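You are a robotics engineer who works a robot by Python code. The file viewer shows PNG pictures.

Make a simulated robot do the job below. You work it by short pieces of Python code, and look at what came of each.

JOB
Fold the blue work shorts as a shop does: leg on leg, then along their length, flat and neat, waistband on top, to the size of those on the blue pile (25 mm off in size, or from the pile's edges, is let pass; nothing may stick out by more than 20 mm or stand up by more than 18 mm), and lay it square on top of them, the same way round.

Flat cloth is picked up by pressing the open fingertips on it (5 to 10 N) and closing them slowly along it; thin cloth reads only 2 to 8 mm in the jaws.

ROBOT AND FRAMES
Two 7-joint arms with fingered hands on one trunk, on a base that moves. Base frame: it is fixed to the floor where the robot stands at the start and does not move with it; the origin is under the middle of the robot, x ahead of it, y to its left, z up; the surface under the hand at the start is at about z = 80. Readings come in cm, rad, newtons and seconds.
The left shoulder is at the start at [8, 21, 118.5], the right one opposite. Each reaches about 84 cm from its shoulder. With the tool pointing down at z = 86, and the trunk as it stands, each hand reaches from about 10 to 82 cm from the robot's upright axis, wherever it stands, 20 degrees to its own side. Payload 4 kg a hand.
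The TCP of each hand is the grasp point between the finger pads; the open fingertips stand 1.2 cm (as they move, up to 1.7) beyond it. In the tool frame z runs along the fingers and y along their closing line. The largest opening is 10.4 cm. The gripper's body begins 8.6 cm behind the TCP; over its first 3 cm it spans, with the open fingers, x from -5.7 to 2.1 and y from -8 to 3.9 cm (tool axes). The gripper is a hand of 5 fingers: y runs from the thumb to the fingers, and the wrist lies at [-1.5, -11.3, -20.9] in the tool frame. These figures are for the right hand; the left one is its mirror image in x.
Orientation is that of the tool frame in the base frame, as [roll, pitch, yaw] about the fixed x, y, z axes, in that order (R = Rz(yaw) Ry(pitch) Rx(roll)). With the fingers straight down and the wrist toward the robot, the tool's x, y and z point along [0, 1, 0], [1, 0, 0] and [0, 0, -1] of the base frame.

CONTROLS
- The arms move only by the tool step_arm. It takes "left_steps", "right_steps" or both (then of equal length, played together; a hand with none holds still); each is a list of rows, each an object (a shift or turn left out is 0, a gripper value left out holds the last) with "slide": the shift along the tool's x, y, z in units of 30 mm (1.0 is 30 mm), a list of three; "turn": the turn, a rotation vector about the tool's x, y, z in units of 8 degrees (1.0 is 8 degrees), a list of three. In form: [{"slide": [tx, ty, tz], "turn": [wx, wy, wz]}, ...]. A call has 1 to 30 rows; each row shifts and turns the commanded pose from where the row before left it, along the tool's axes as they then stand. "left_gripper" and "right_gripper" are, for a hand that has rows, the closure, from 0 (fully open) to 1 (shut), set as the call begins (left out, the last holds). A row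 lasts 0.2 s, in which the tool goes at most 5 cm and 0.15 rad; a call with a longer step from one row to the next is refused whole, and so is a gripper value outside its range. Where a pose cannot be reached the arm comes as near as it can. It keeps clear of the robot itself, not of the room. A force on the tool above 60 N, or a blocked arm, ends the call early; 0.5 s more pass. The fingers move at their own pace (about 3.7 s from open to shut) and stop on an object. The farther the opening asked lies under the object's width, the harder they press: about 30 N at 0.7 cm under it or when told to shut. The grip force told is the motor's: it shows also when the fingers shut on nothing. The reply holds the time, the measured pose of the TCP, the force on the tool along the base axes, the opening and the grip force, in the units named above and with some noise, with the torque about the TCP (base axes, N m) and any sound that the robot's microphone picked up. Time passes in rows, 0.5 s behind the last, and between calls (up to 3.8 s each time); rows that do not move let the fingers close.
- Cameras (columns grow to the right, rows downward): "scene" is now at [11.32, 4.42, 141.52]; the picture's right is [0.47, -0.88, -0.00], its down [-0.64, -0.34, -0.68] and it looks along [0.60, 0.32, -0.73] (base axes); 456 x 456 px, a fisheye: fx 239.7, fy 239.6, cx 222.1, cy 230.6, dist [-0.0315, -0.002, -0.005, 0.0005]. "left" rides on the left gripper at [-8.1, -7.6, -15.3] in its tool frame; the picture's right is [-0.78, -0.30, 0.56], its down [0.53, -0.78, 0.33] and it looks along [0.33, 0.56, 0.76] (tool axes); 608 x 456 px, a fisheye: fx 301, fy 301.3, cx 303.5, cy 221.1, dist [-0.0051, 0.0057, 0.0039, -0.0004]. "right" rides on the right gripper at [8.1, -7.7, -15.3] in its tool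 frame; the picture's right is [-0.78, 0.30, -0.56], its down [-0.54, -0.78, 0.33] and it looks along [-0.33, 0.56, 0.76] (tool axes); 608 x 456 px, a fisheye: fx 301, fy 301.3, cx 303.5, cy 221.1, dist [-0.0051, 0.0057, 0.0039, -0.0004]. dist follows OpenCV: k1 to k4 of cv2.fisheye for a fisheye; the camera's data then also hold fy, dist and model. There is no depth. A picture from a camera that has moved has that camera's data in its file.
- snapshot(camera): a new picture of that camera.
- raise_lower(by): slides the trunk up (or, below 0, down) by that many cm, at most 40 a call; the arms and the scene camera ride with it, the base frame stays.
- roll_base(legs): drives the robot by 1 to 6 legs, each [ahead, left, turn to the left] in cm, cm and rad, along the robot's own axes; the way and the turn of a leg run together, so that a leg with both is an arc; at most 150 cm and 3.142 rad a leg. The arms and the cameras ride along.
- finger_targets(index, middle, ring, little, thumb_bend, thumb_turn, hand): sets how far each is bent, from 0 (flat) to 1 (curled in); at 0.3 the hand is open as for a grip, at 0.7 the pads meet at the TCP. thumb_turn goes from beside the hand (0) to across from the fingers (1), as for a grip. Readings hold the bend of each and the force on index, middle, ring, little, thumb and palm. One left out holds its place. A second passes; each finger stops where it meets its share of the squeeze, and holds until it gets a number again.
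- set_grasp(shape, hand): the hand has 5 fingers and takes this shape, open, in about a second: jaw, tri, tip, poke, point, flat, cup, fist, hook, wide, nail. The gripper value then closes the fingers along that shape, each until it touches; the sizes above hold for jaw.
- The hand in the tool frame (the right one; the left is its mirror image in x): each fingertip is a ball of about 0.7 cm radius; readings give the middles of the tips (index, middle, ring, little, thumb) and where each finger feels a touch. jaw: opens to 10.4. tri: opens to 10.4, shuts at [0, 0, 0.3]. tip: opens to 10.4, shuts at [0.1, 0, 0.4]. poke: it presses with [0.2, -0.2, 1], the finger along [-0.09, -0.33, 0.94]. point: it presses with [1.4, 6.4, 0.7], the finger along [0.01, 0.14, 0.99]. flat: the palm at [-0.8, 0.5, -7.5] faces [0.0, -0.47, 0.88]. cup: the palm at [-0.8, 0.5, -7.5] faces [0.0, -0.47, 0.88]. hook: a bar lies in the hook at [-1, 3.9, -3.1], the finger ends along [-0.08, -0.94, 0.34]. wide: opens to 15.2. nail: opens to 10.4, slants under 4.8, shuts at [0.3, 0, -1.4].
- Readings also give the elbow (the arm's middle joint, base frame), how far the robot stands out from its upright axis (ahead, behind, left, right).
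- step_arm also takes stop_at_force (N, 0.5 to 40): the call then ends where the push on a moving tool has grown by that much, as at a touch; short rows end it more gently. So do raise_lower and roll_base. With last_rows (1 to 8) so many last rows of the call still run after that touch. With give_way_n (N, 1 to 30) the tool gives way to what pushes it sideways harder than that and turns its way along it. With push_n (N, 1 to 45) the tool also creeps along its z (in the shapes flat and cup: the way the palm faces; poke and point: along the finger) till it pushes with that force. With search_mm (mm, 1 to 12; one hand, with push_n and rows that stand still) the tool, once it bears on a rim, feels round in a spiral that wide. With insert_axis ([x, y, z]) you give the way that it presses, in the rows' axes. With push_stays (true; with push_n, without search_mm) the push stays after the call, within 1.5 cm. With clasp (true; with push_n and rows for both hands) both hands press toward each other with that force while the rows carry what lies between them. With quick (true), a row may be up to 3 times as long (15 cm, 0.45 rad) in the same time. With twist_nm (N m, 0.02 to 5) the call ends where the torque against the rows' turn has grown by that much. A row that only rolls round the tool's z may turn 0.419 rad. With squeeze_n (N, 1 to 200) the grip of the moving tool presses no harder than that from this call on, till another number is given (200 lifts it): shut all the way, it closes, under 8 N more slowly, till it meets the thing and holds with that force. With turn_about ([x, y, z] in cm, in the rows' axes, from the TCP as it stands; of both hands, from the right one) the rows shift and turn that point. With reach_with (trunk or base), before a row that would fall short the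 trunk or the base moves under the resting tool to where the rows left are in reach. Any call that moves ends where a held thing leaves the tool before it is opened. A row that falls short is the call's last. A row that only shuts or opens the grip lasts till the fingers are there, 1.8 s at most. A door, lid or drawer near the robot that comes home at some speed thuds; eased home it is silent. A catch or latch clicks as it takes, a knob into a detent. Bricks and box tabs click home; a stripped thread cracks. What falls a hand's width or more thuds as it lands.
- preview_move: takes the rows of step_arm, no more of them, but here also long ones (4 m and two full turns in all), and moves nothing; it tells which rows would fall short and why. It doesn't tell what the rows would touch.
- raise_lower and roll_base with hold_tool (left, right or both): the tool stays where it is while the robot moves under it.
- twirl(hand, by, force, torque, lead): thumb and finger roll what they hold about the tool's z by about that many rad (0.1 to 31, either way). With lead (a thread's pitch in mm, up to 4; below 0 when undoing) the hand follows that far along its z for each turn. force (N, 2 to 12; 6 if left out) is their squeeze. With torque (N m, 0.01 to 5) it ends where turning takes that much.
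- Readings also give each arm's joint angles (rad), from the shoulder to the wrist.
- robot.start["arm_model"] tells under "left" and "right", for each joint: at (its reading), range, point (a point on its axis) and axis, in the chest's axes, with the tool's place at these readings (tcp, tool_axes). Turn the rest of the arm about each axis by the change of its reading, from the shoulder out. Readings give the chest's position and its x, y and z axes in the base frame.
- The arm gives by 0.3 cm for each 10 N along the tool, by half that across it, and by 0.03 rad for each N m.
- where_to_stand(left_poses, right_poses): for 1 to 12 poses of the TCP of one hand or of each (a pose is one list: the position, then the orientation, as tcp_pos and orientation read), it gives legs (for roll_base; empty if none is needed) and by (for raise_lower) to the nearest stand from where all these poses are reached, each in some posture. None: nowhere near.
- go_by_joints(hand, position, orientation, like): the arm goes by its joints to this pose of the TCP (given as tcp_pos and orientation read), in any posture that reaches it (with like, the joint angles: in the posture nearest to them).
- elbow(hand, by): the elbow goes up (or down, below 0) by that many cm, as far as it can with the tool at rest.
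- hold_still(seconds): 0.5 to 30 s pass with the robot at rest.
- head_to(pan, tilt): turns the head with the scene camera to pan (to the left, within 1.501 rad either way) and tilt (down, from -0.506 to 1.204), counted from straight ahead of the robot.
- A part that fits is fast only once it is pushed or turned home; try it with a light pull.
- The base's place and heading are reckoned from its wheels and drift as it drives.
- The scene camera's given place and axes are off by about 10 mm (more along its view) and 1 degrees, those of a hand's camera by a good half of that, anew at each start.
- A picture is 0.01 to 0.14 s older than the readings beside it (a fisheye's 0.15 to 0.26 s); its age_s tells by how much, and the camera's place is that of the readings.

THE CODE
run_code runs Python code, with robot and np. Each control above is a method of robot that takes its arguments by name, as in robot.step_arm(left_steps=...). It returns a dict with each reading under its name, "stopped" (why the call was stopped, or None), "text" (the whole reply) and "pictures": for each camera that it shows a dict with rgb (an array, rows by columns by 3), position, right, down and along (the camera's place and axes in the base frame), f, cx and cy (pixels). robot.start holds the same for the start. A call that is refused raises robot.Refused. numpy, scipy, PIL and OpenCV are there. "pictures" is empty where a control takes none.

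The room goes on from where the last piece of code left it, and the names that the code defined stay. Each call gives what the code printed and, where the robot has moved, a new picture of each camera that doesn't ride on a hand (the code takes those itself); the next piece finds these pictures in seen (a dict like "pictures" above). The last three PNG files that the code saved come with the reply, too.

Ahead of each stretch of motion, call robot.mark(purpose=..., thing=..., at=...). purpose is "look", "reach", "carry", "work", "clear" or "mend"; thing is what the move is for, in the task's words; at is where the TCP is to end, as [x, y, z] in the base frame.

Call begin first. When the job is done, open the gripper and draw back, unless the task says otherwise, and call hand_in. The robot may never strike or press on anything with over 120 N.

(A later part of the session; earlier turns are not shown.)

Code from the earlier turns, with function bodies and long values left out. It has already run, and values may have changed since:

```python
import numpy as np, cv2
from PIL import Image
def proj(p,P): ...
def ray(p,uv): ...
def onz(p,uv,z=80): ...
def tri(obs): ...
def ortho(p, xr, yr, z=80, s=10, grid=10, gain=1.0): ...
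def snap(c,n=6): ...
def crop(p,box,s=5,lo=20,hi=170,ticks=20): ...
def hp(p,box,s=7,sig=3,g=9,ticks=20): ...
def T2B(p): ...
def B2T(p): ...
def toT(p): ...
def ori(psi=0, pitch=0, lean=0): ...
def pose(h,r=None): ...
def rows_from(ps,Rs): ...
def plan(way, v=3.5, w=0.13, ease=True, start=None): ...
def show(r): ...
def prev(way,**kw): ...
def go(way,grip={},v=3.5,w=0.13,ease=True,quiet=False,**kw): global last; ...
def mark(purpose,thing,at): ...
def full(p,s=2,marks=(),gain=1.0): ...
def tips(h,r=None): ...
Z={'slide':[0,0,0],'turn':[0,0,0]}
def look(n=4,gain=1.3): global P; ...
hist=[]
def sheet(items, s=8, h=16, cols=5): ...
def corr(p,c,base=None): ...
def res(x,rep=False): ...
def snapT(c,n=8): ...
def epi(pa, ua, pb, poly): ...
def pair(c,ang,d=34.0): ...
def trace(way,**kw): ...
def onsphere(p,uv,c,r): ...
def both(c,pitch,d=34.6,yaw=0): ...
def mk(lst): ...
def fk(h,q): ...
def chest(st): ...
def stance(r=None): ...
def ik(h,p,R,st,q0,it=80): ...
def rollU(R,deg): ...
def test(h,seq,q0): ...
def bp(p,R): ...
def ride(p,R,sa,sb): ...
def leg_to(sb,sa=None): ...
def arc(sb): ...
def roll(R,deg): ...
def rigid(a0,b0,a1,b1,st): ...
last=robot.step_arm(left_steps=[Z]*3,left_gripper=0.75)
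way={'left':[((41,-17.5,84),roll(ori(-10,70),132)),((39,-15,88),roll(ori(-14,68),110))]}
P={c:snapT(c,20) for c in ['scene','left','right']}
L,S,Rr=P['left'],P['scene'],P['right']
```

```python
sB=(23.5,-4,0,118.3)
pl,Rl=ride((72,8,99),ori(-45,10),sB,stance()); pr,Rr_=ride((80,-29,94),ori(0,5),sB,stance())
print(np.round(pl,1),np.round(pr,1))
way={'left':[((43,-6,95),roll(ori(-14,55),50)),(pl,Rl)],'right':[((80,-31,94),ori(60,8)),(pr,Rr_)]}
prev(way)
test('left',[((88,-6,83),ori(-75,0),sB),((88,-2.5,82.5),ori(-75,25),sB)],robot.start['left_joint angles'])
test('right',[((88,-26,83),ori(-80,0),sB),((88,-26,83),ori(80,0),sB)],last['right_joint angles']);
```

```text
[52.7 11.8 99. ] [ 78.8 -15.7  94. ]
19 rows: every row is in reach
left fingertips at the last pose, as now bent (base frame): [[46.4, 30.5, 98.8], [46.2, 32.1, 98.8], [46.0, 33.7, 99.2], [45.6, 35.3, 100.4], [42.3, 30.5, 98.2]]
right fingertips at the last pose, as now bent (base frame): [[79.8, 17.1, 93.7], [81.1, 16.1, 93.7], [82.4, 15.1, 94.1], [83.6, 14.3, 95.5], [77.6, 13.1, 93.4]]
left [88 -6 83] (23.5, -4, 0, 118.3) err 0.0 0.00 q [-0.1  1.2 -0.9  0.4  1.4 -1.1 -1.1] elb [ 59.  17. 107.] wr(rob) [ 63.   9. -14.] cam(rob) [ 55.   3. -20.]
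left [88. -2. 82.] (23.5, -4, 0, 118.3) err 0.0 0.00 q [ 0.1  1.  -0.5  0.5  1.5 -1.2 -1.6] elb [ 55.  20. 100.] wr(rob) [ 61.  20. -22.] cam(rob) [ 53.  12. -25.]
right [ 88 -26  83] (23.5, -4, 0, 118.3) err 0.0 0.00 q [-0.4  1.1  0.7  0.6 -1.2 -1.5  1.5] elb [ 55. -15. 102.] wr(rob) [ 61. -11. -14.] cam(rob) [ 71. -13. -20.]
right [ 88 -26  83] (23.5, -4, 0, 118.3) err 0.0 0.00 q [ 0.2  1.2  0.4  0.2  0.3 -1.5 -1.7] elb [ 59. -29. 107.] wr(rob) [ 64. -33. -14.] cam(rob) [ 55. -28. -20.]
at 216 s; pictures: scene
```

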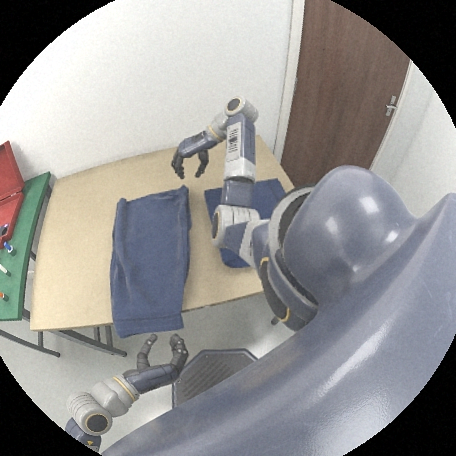

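```python
mark("reach","hem corners of the upper leg",(72,8,99))
go({'left':[((43,-6,95),roll(ori(-14,55),50)),(pl,Rl)],'right':[((83,-29,93),ori(50,5)),((84,-27,93),ori(10,0))]},grip={'left':0.55,'right':0.55},quiet=True)
R_c=snapT('right',6); full(R_c).save('a.png')
last=robot.roll_base(legs=[arc(sB)],hold_tool='right'); show(last); print(np.round(stance(),1))
last=robot.head_to(pan=-0.15,tilt=0.95)
way={'left':[((86,-3.5,90),ori(-75,0))],'right':[((90.5,-24,90),ori(-72,0,4))]}
prev(way)
```

```text
left T [71.72  8.31 98.79] y [ 0.7  -0.69  0.18] z [ 0.12 -0.13 -0.98] F [ 0.8  0.3 -0.5] w 4.58 gf 0.0 ff [0.1, 0.1, 0.0, 0.0, 0.1, 0.0] elb [45. 22. 92.]
right T [ 83.98 -26.74  92.97] y [0.98 0.18 0.  ] z [ 0. -0. -1.] F [ 0.6 -0.   1.2] w 4.48 gf 0.0 ff [0.0, 0.0, 0.0, 0.0, 0.0, 0.0] elb [ 50. -24.  95.]
t 227.8 stopped None chest [ 23.4  -4.  118.3]
[ 2.340e+01 -4.000e+00  1.000e-01  1.183e+02]
13 rows: every row is in reach
left fingertips at the last pose, as now bent (base frame): [[82.4, 26.1, 89.6], [83.8, 27.1, 89.6], [85.1, 28.0, 89.9], [86.5, 28.8, 91.2], [79.2, 31.4, 89.7]]
right fingertips at the last pose, as now bent (base frame): [[95.3, 9.6, 89.5], [93.9, 8.6, 89.7], [92.8, 7.5, 90.2], [91.8, 6.4, 91.5], [90.9, 14.0, 89.7]]
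at 229 s; pictures: scene, a.png
```

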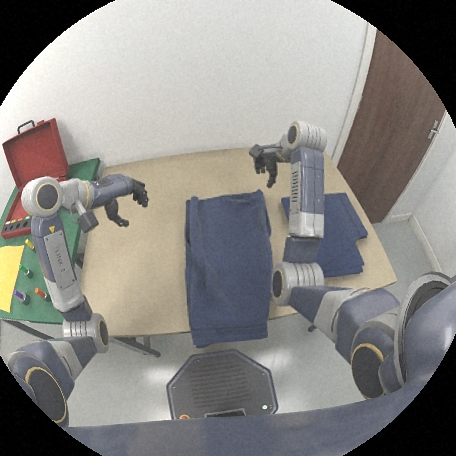

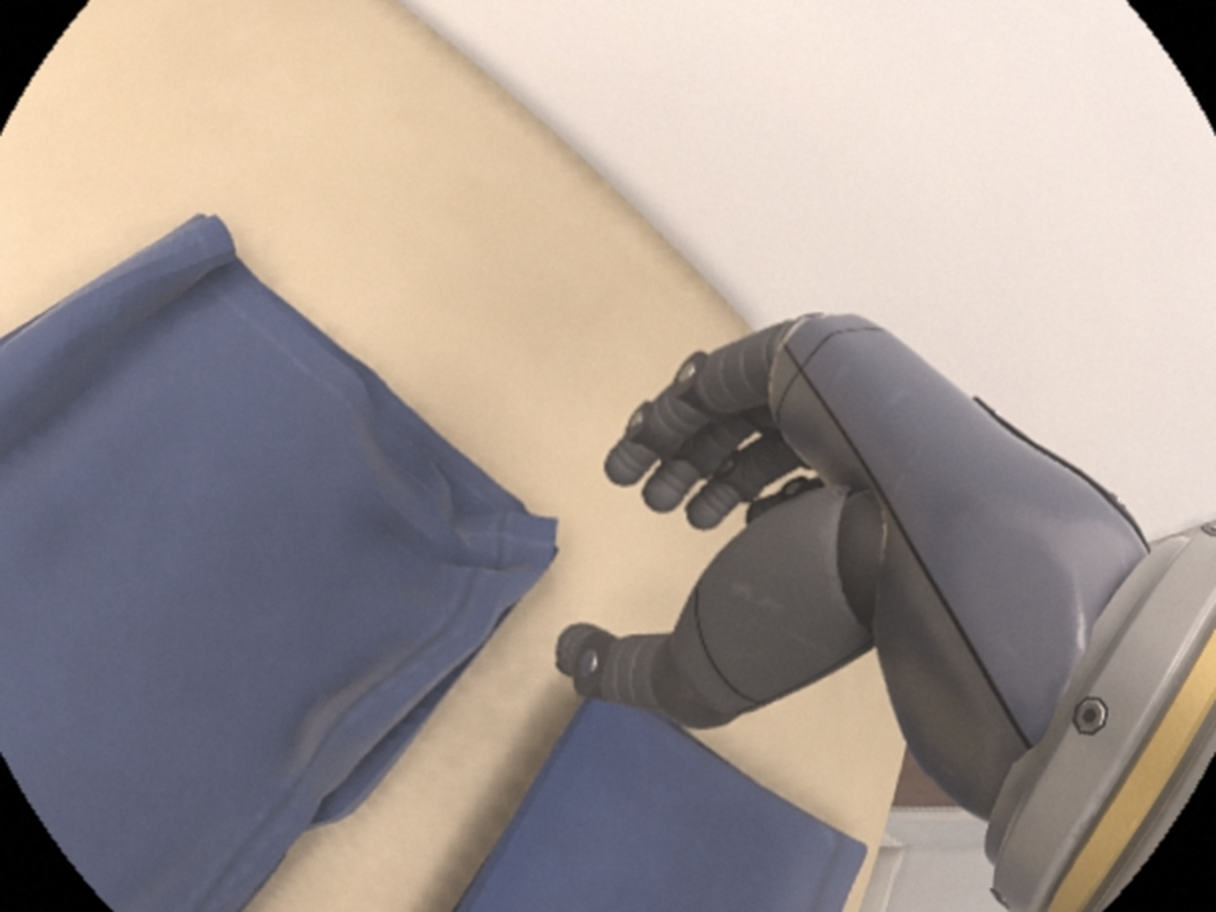

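```python
P={c:snapT(c,20) for c in ['scene','left','right']}; hist.append((P,last))
L,S,Rr=P['left'],P['scene'],P['right']
crop(Rr,(150,170,295,330),s=7,lo=50,hi=150).save('a.png')
crop(L,(300,60,608,400),s=3,lo=30,hi=170).save('b.png')
hp(Rr,(60,90,295,340),s=5,sig=5,g=6).save('c.png')
```

```text
at 229 s; pictures: a.png, b.png, c.png
```

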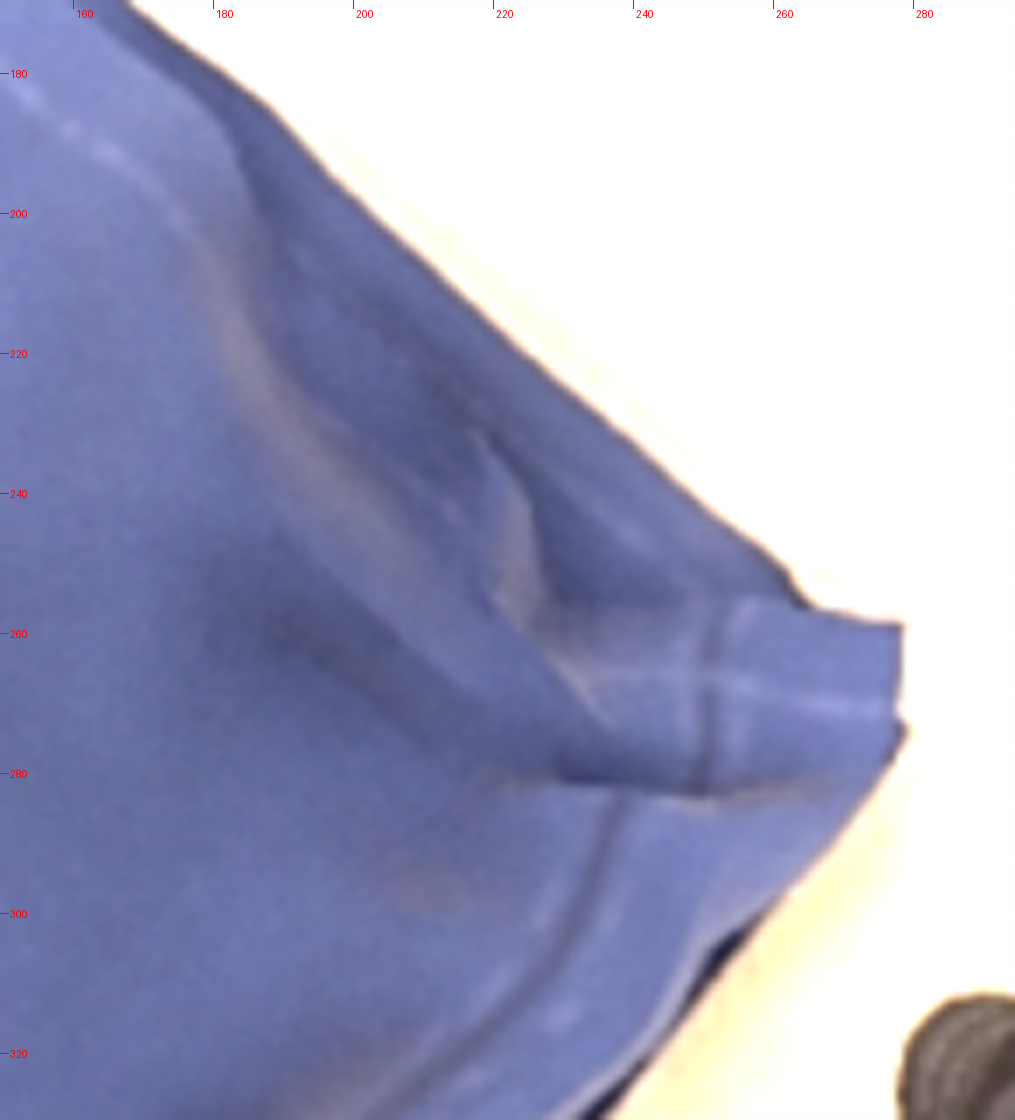

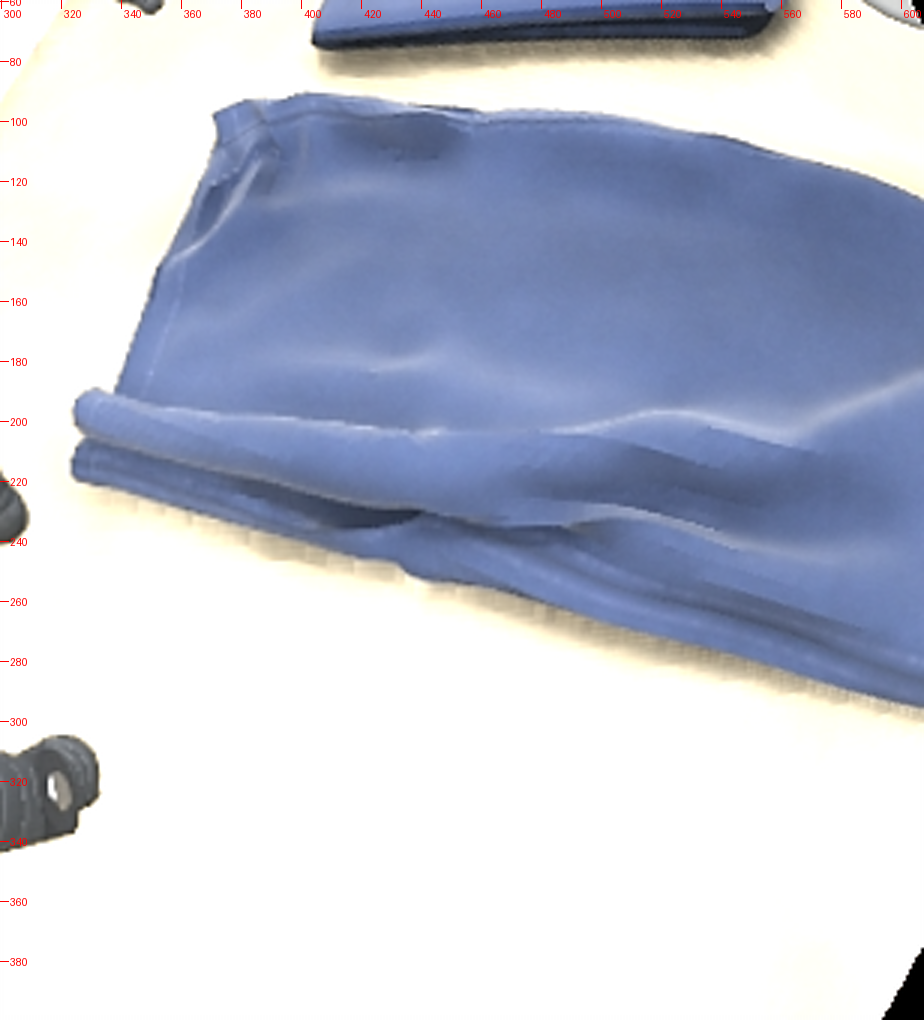

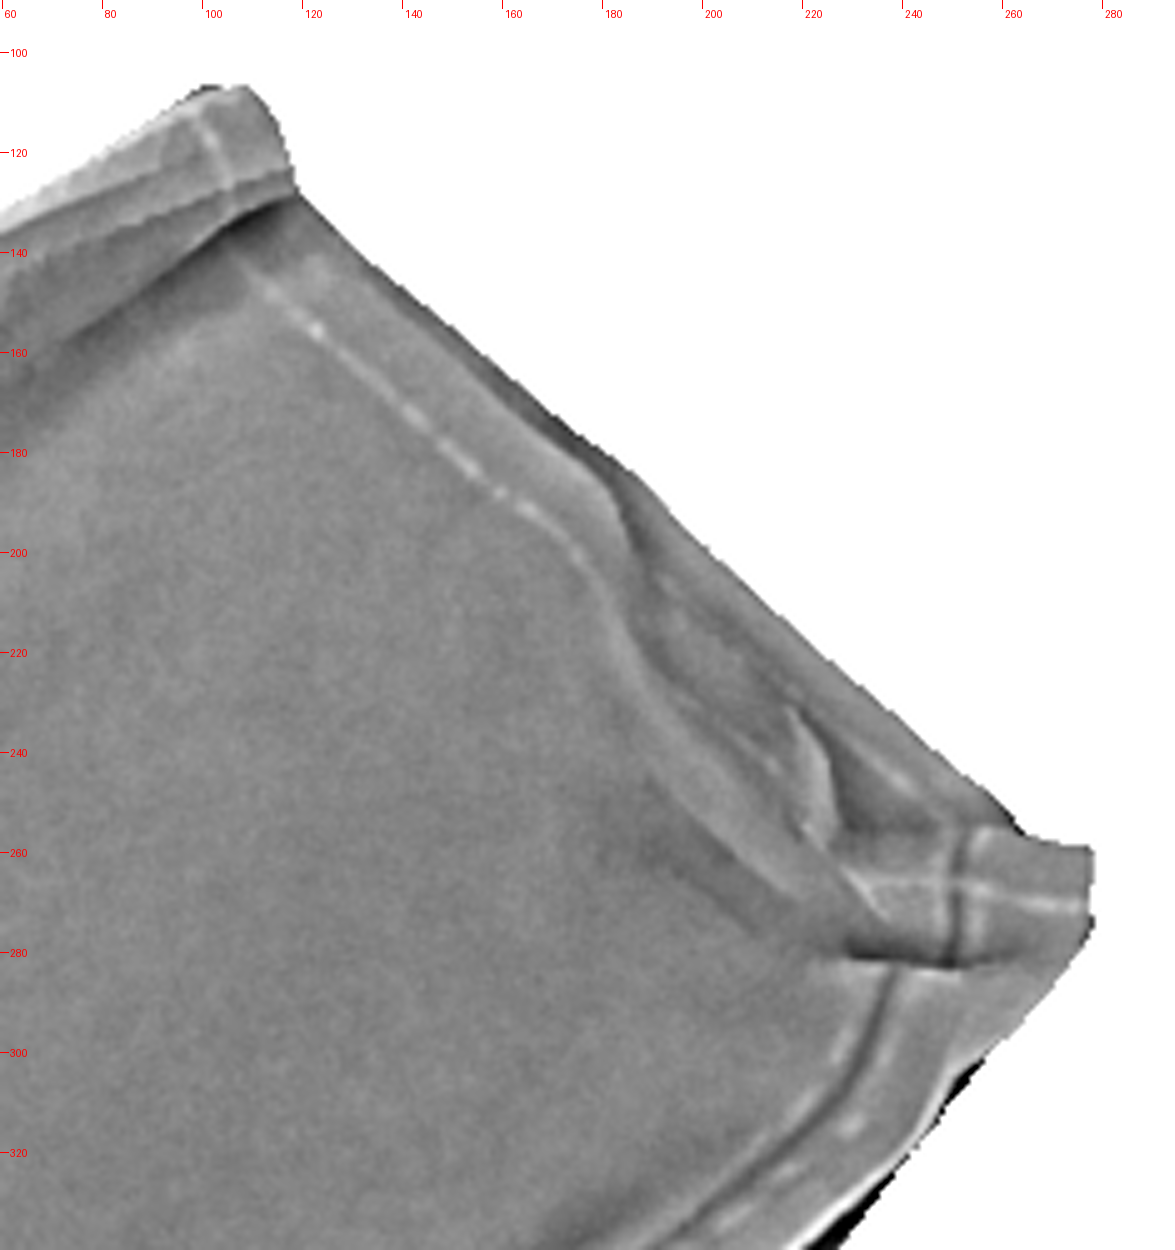

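```python
print('tab',tri([(Rr,(278,259)),(L,(371,97.5))]),tri([(Rr,(251,266)),(L,(383,105))]))
print('inner top',tri([(Rr,(111,108)),(L,(325,195))]))
print('inner lower',tri([(Rr,(101,106)),(L,(323,214))]))
print('hem kink',tri([(Rr,(182,189)),(L,(353,148))]))
print('seam kink',tri([(Rr,(238,283)),(L,(390,101))]))
ortho(L,(45,95),(-34,4),z=82,s=22,grid=2,gain=1.5).save('a.png')
ortho(S,(38,95),(-34,4),z=82,s=19,grid=2,gain=1.9).save('b.png')
ortho(Rr,(60,95),(-34,4),z=82,s=22,grid=2,gain=1.5).save('c.png')
```

```text
tab (array([ 89.66921043, -27.98872318,  82.55464142]), [array([-0.5,  1.7]), array([-0.9,  0.1])]) (array([ 87.27508344, -26.38700805,  81.70700189]), [array([-1.3,  4.4]), array([-2.5,  0.3])])
inner top (array([88.55183767, -5.77607741, 83.93830921]), [array([-0.7,  1.5]), array([-1. , -0.1])])
inner lower (array([89.13818422, -3.57402397, 81.92449313]), [array([-0.2,  0.4]), array([-0.3, -0. ])])
hem kink (array([ 88.9851715 , -16.24435548,  81.8982084 ]), [array([ 0.2, -0.6]), array([ 0.4, -0. ])])
seam kink (array([ 84.8341922 , -25.94217067,  82.81151762]), [array([-0.5,  2.2]), array([-1.1,  0.2])])
at 229 s; pictures: a.png, b.png, c.png
```

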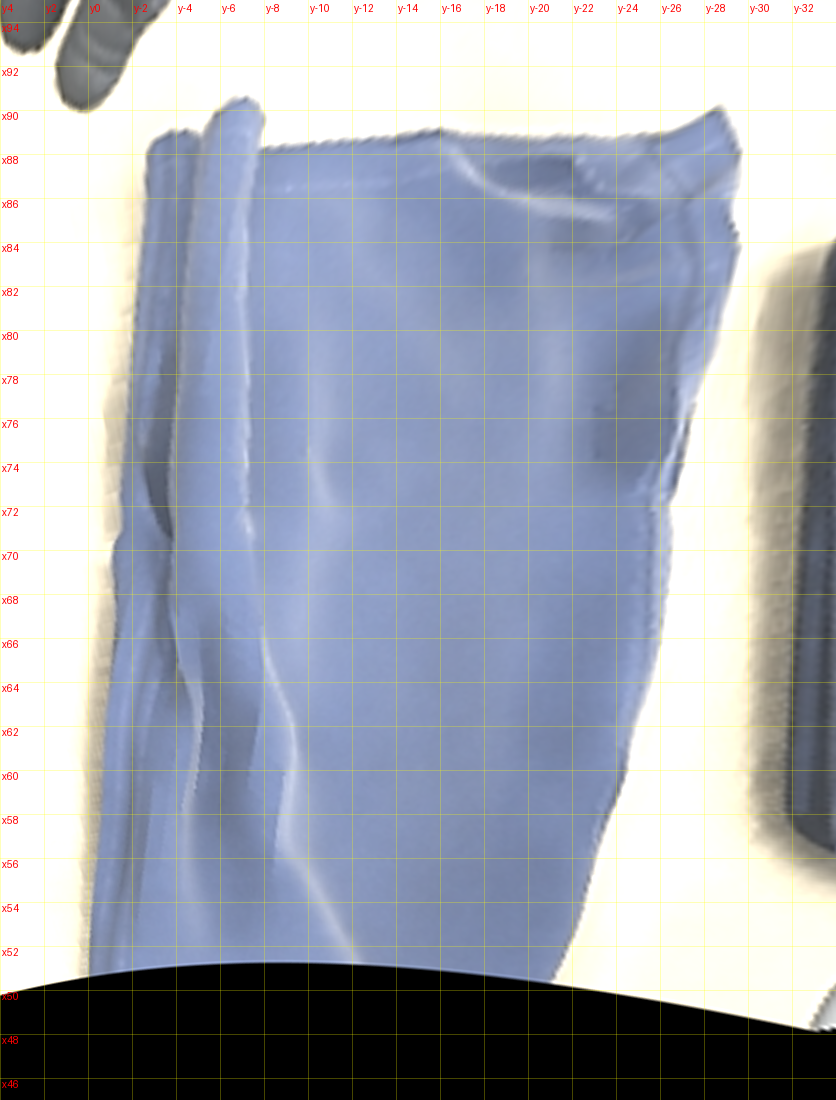

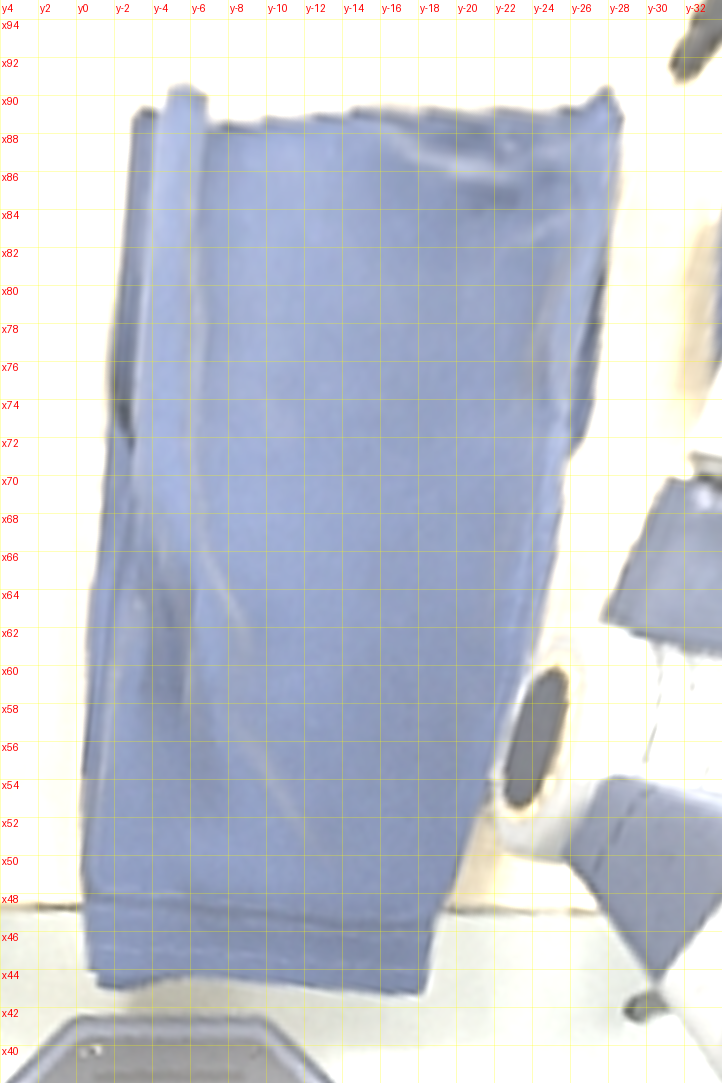

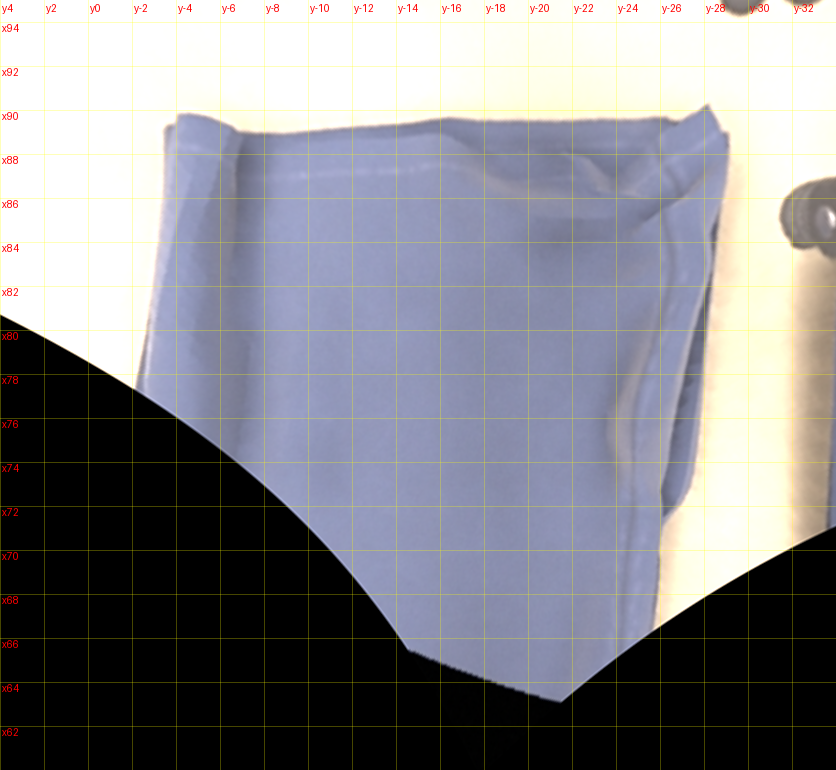

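```python
import inspect
look(4)
print(stance()); print(pose('left')); print(pose('right'))
```

```text
(np.float64(23.37283350038547), np.float64(-3.975066560858909), np.float64(0.11617089204977799), np.float64(118.31))
(array([71.69829867,  8.29538235, 98.8       ]), array([[ 0.70381694,  0.6998215 ,  0.1220311 ],
       [ 0.71036379, -0.69212837, -0.12783426],
       [-0.00499998,  0.1766584 , -0.98425952]]))
(array([ 83.96277915, -26.75090873,  92.97      ]), array([[-0.17728831,  0.98415055,  0.0040676 ],
       [ 0.98415439,  0.17729857, -0.00231552],
       [-0.003     ,  0.00359263, -0.99998905]]))
at 229 s; pictures: a.png, b.png, c.png
```

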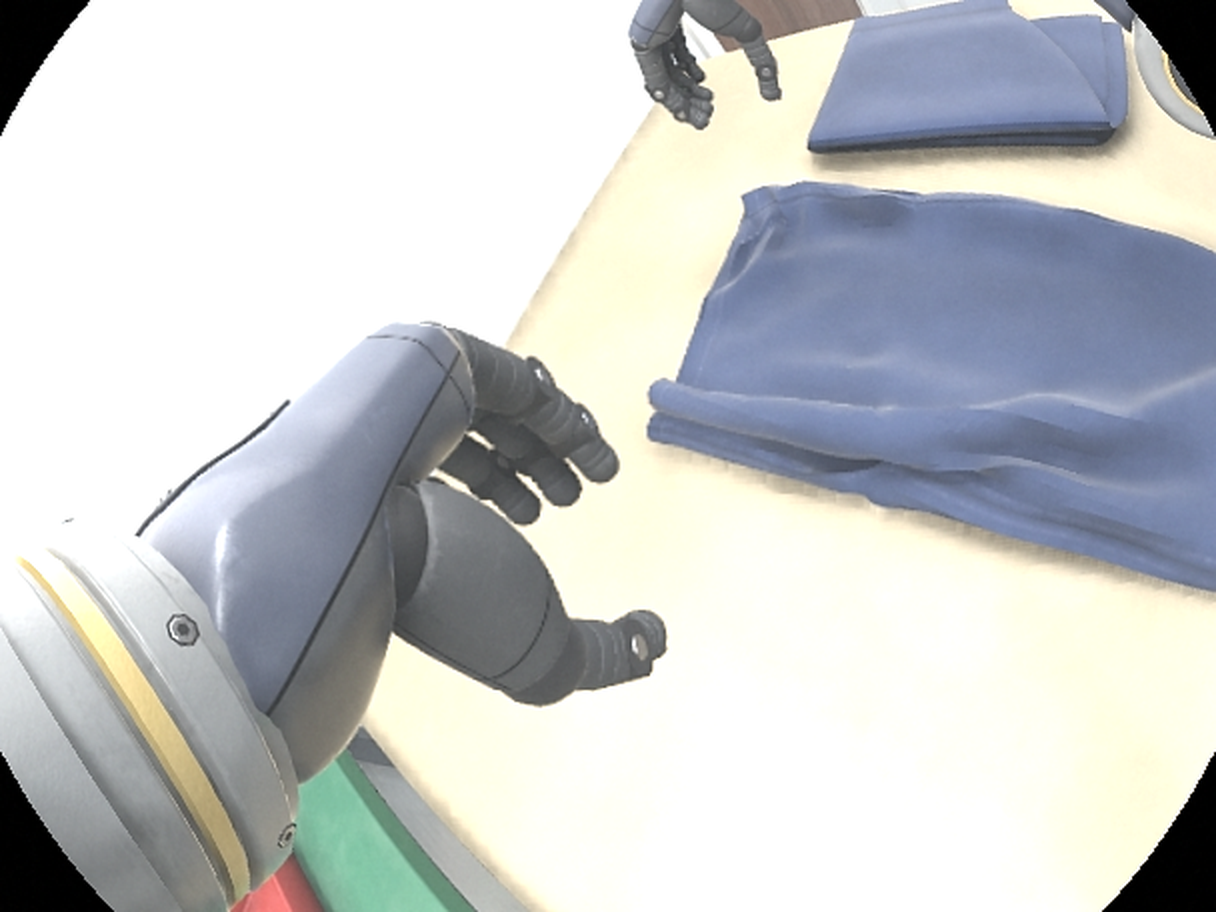

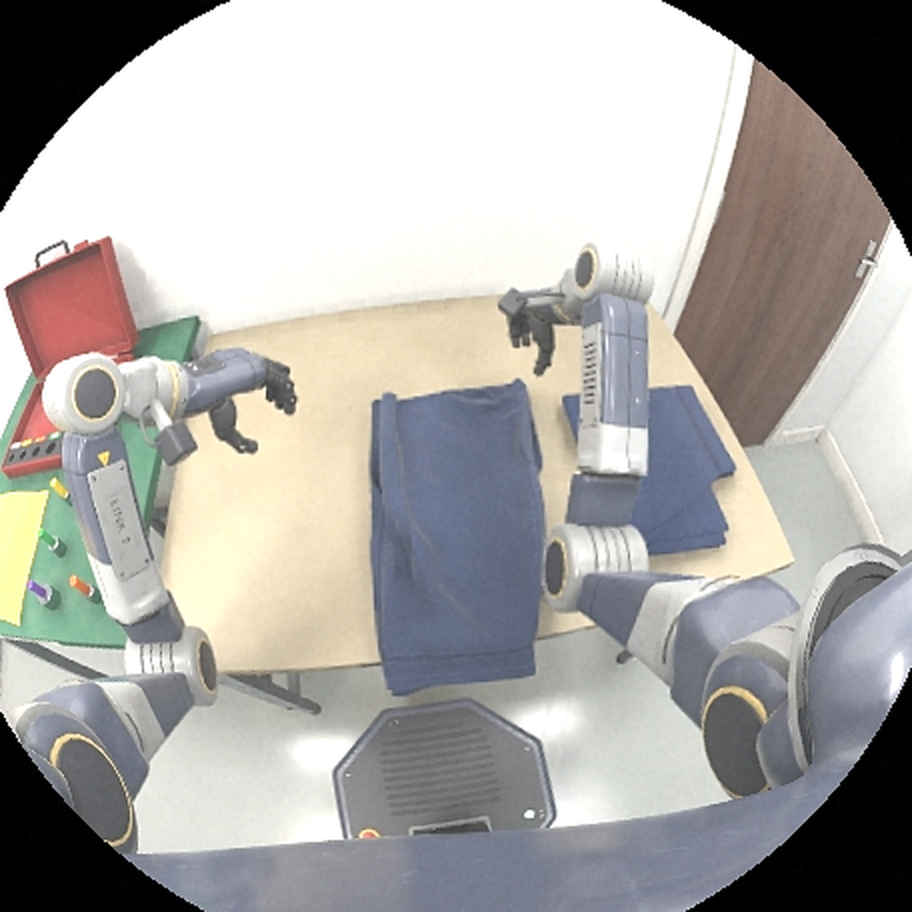

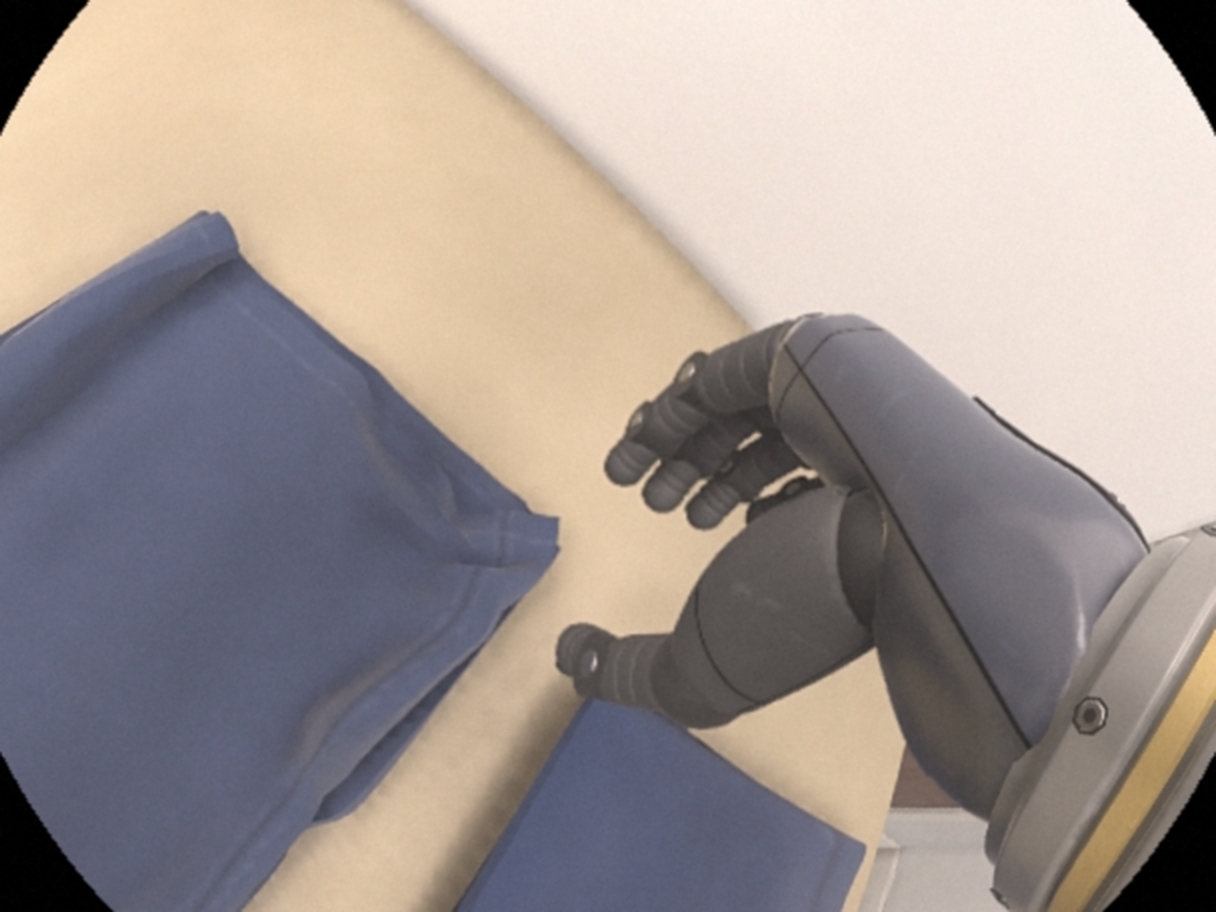

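```python
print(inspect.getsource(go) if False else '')
Pl=snapT('left',10); Ps=snapT('scene',10); Pr=snapT('right',10)
r=crop(Pl,(310,80,608,310),s=4,lo=30,hi=200)
print(type(r))
from PIL import Image
def sv(im,n):
    if isinstance(im,np.ndarray): im=Image.fromarray(im.astype(np.uint8))
    im.save(n)
sv(r,'a.png')
sv(ortho(Ps,(38,98),(-68,8),z=81.5,s=14,grid=5,gain=1.6),'b.png')
sv(crop(Pr,(0,80,300,456),s=3,lo=30,hi=170),'c.png')
```

```text
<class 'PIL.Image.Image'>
at 229 s; pictures: a.png, b.png, c.png
```

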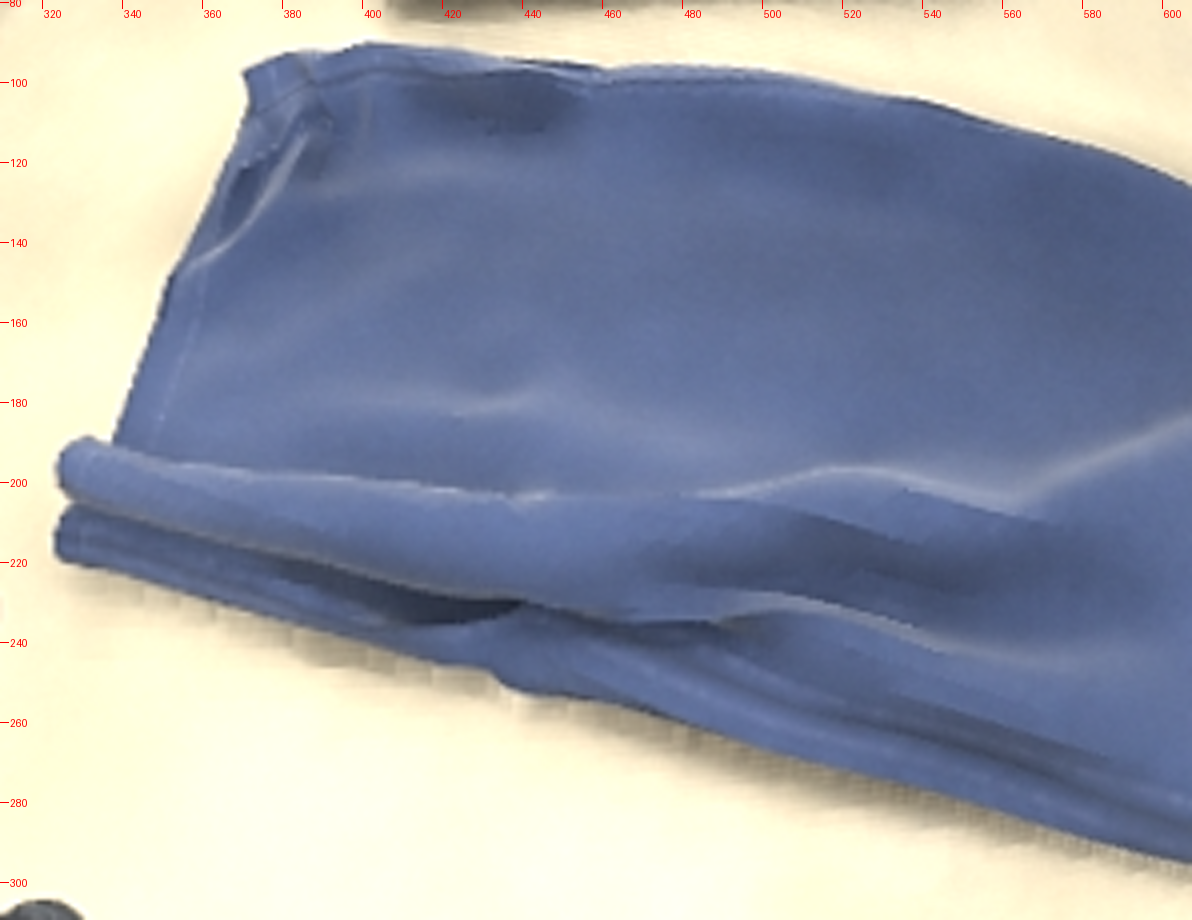

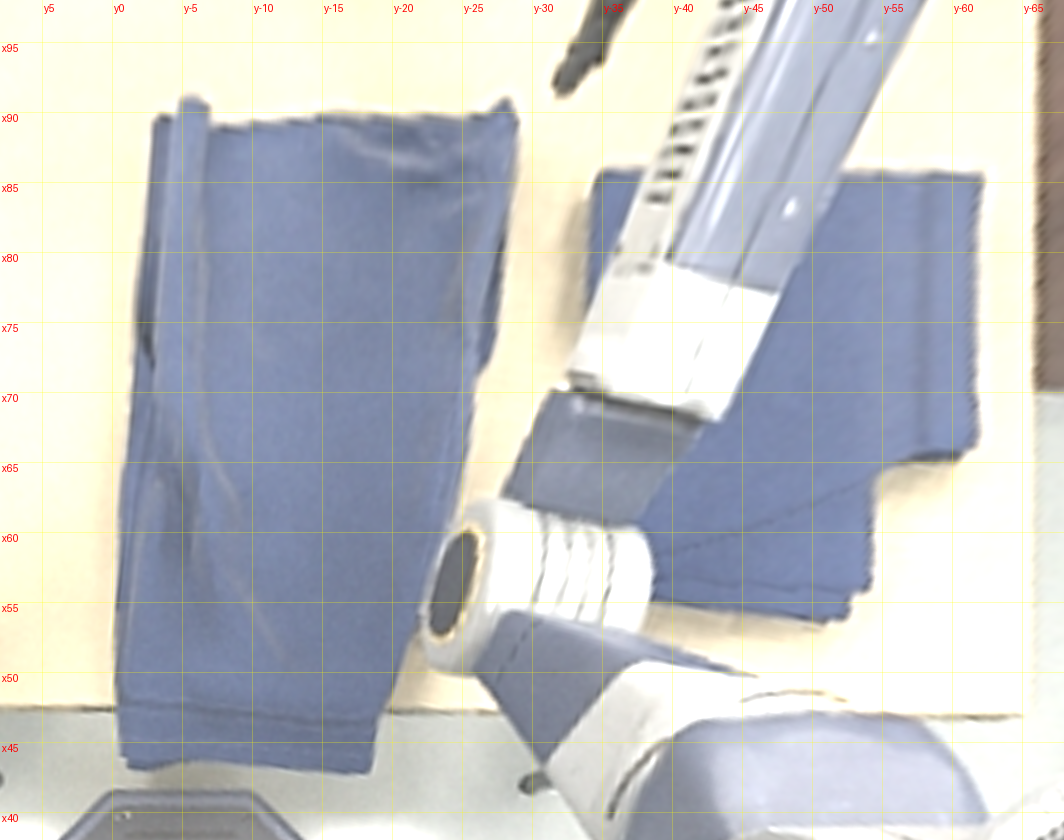

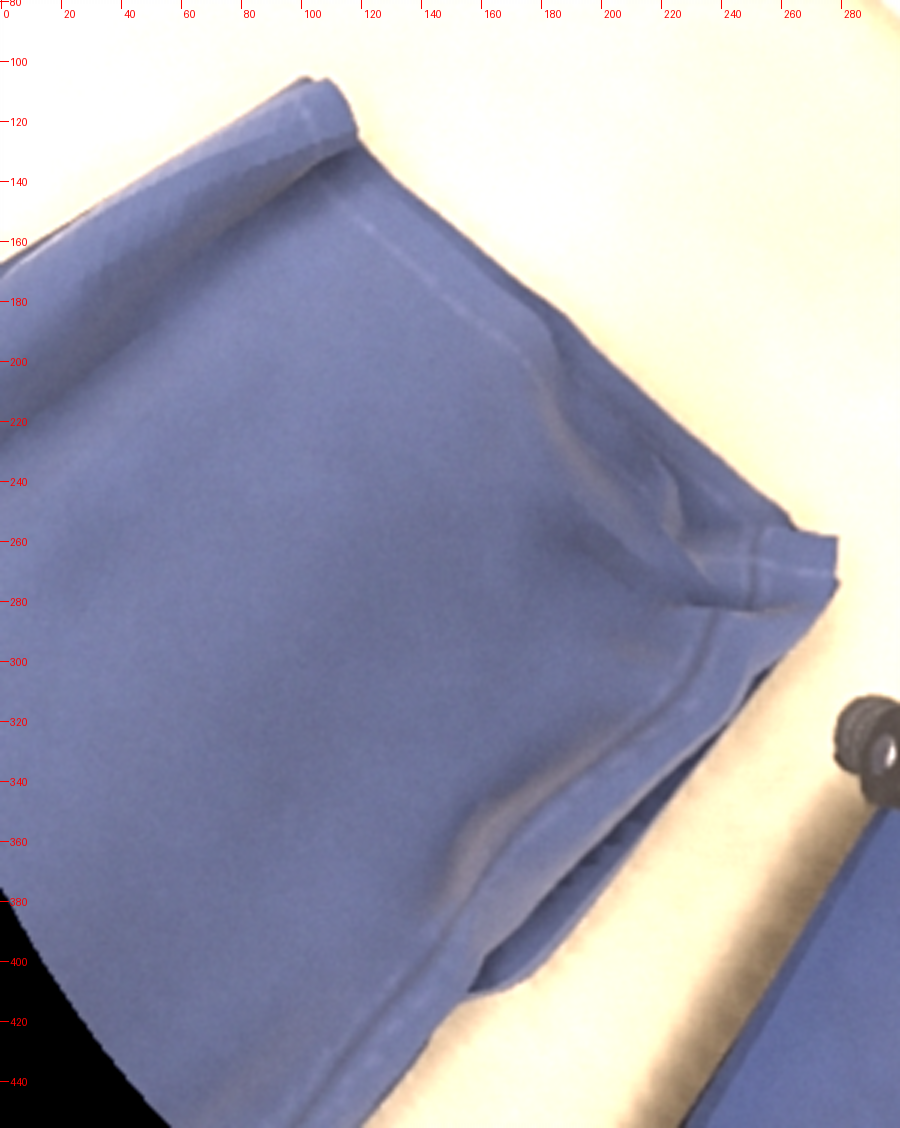

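```python
sv(hp(Pl,(360,80,608,150),s=5),'a.png')
sv(hp(Pr,(60,230,300,456),s=5),'b.png')
sv(hp(Ps,(230,180,290,350),s=7),'c.png')
print(Pl['position'],Pr['position'],Ps['position'])
```

```text
[ 58.49647781   9.82118938 112.98298195] [ 75.12853123 -20.11840136 107.83367822] [ 35.22371633  -5.75180212 139.5648534 ]
at 229 s; pictures: a.png, b.png, c.png
```

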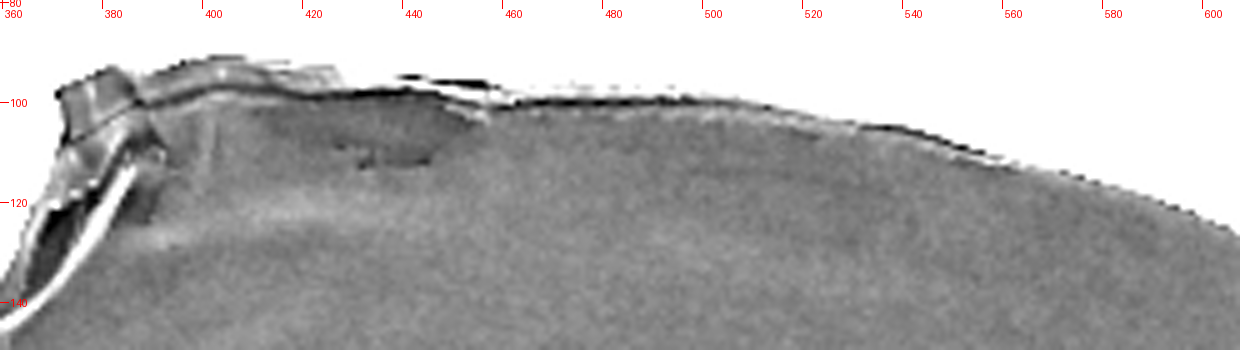

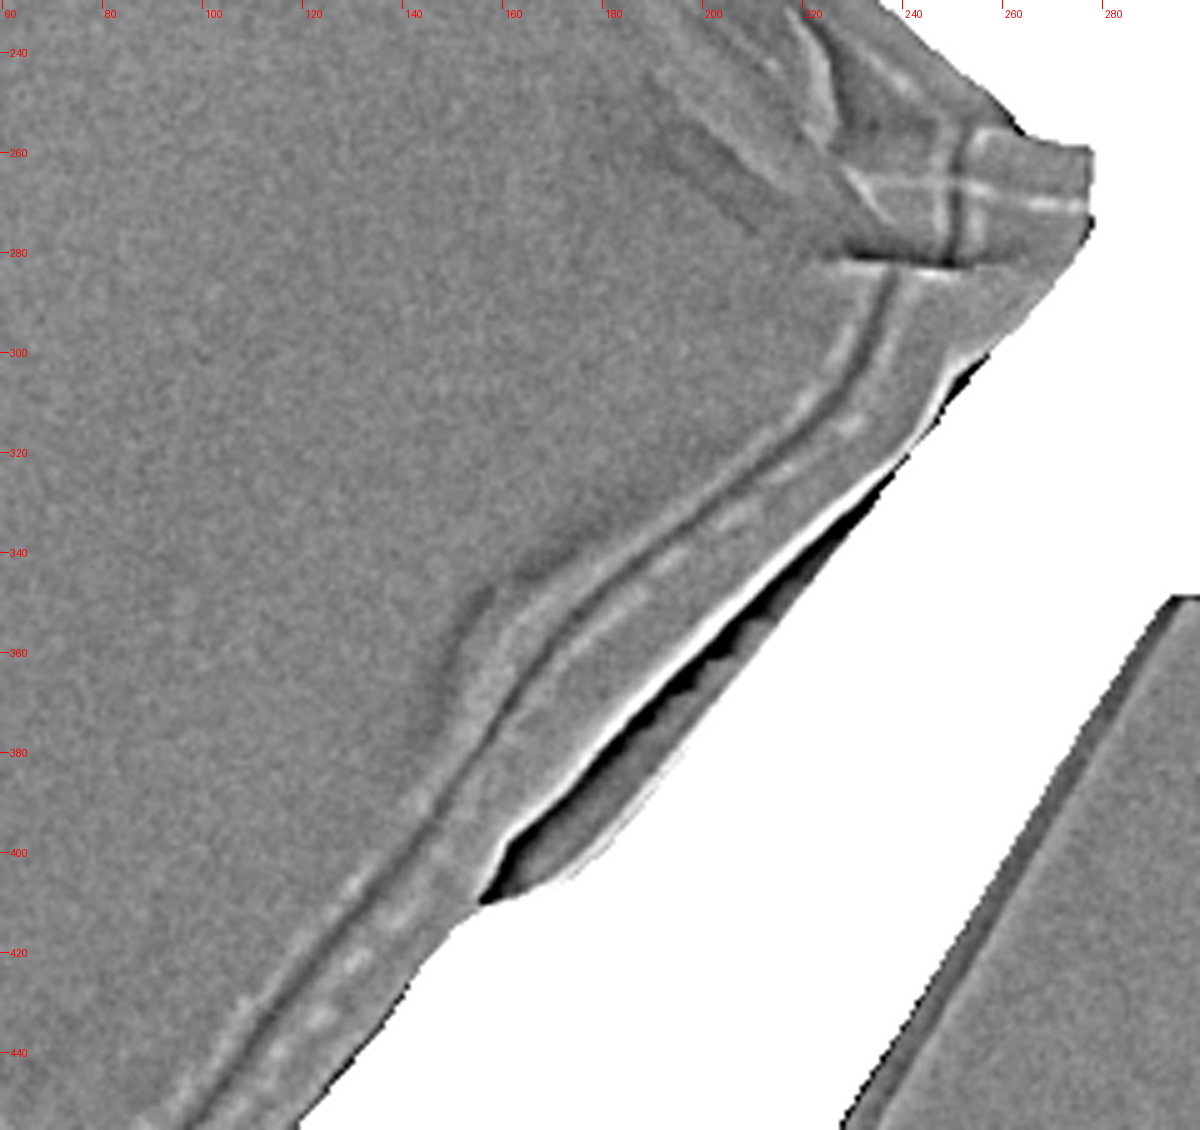

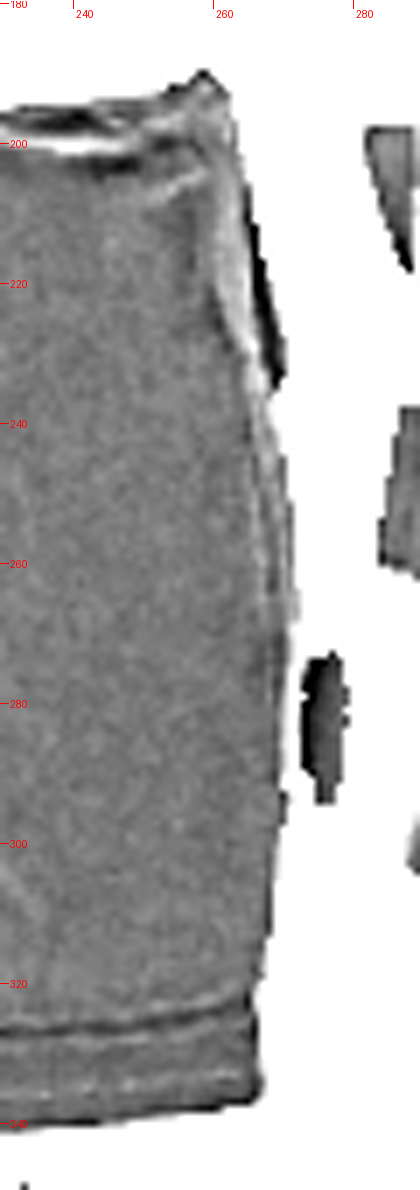

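```python
sv(hp(Pl,(400,0,580,85),s=7),'a.png')
sv(hp(Pl,(315,170,608,305),s=4),'b.png')
sv(hp(Ps,(180,185,230,350),s=7),'c.png')
def curve(pts,n=200):
    pts=np.array(pts,float); d=np.r_[0,np.cumsum(np.linalg.norm(np.diff(pts,axis=0),axis=1))]
    t=np.linspace(0,d[-1],n); return np.c_[np.interp(t,d,pts[:,0]),np.interp(t,d,pts[:,1])]
def match(pa,uv,pb,cb,zr=(80,86)):
    best=None
    for z in np.arange(zr[0],zr[1],0.05):
        X=onz(pa,uv,z); q=np.array(proj(pb,X)).ravel()[:2]
        d=np.min(np.linalg.norm(cb-q,axis=1))
        if best is None or d<best[0]: best=(d,X)
    return np.round(best[1],1),round(best[0],2)
cl=curve([(374,108),(387,101),(397,98),(405,97),(412,98),(422,99),(442,98),(457,101),(470,100),(500,100),(515,102),(530,105)])
for uv in [(252,256),(251,266),(251,280),(238,286),(233,300),(224,312),(205,328),(185,343),(170,358),(158,377),(146,395),(130,413),(110,438),(98,453)]:
    print(uv,match(Pr,uv,Pl,cl))
for uv in [(278,260),(278,273),(258,300),(248,306),(240,321),(215,342),(185,372),(162,397),(156,410),(175,404),(200,374),(225,340),(145,420),(120,453)]:
    print('edge',uv,np.round(onz(Pr,uv,81.5),1))
```

```text
(252, 256) (array([ 88.6, -25.7,  81.8]), np.float64(0.9))
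(251, 266) (array([ 87.7, -26.2,  81.8]), np.float64(0.14))
(251, 280) (array([ 86.5, -27. ,  81.8]), np.float64(0.2))
(238, 286) (array([ 84.8, -26. ,  82.9]), np.float64(0.05))
(233, 300) (array([ 83.4, -26.3,  83. ]), np.float64(0.38))
(224, 312) (array([ 82. , -26.2,  83.1]), np.float64(0.12))
(205, 328) (array([ 79.8, -25.6,  83.2]), np.float64(0.29))
(185, 343) (array([ 77.7, -24.8,  83.5]), np.float64(0.09))
(170, 358) (array([ 76. , -24.5,  83.7]), np.float64(0.28))
(158, 377) (array([ 74.2, -24.6,  83.5]), np.float64(0.12))
(146, 395) (array([ 72.3, -24.7,  82.7]), np.float64(0.3))
(130, 413) (array([ 70.3, -24.3,  83. ]), np.float64(0.16))
(110, 438) (array([ 67.6, -24.1,  83.2]), np.float64(0.17))
(98, 453) (array([ 65.9, -23.9,  83.3]), np.float64(0.25))
edge (278, 260) [ 90.4 -28.3  81.5]
edge (278, 273) [ 89.2 -29.1  81.5]
edge (258, 300) [ 85.5 -28.8  81.5]
edge (248, 306) [ 84.3 -28.2  81.5]
edge (240, 321) [ 82.6 -28.3  81.5]
edge (215, 342) [ 79.6 -27.4  81.5]
edge (185, 372) [ 75.8 -26.6  81.5]
edge (162, 397) [ 72.8 -26.1  81.5]
edge (156, 410) [ 71.5 -26.3  81.5]
edge (175, 404) [ 72.9 -27.4  81.5]
edge (200, 374) [ 76.4 -27.8  81.5]
edge (225, 340) [ 80.3 -28.1  81.5]
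edge (145, 420) [ 70.2 -26.   81.5]
edge (120, 453) [ 66.4 -25.7  81.5]
at 229 s; pictures: a.png, b.png, c.png
```

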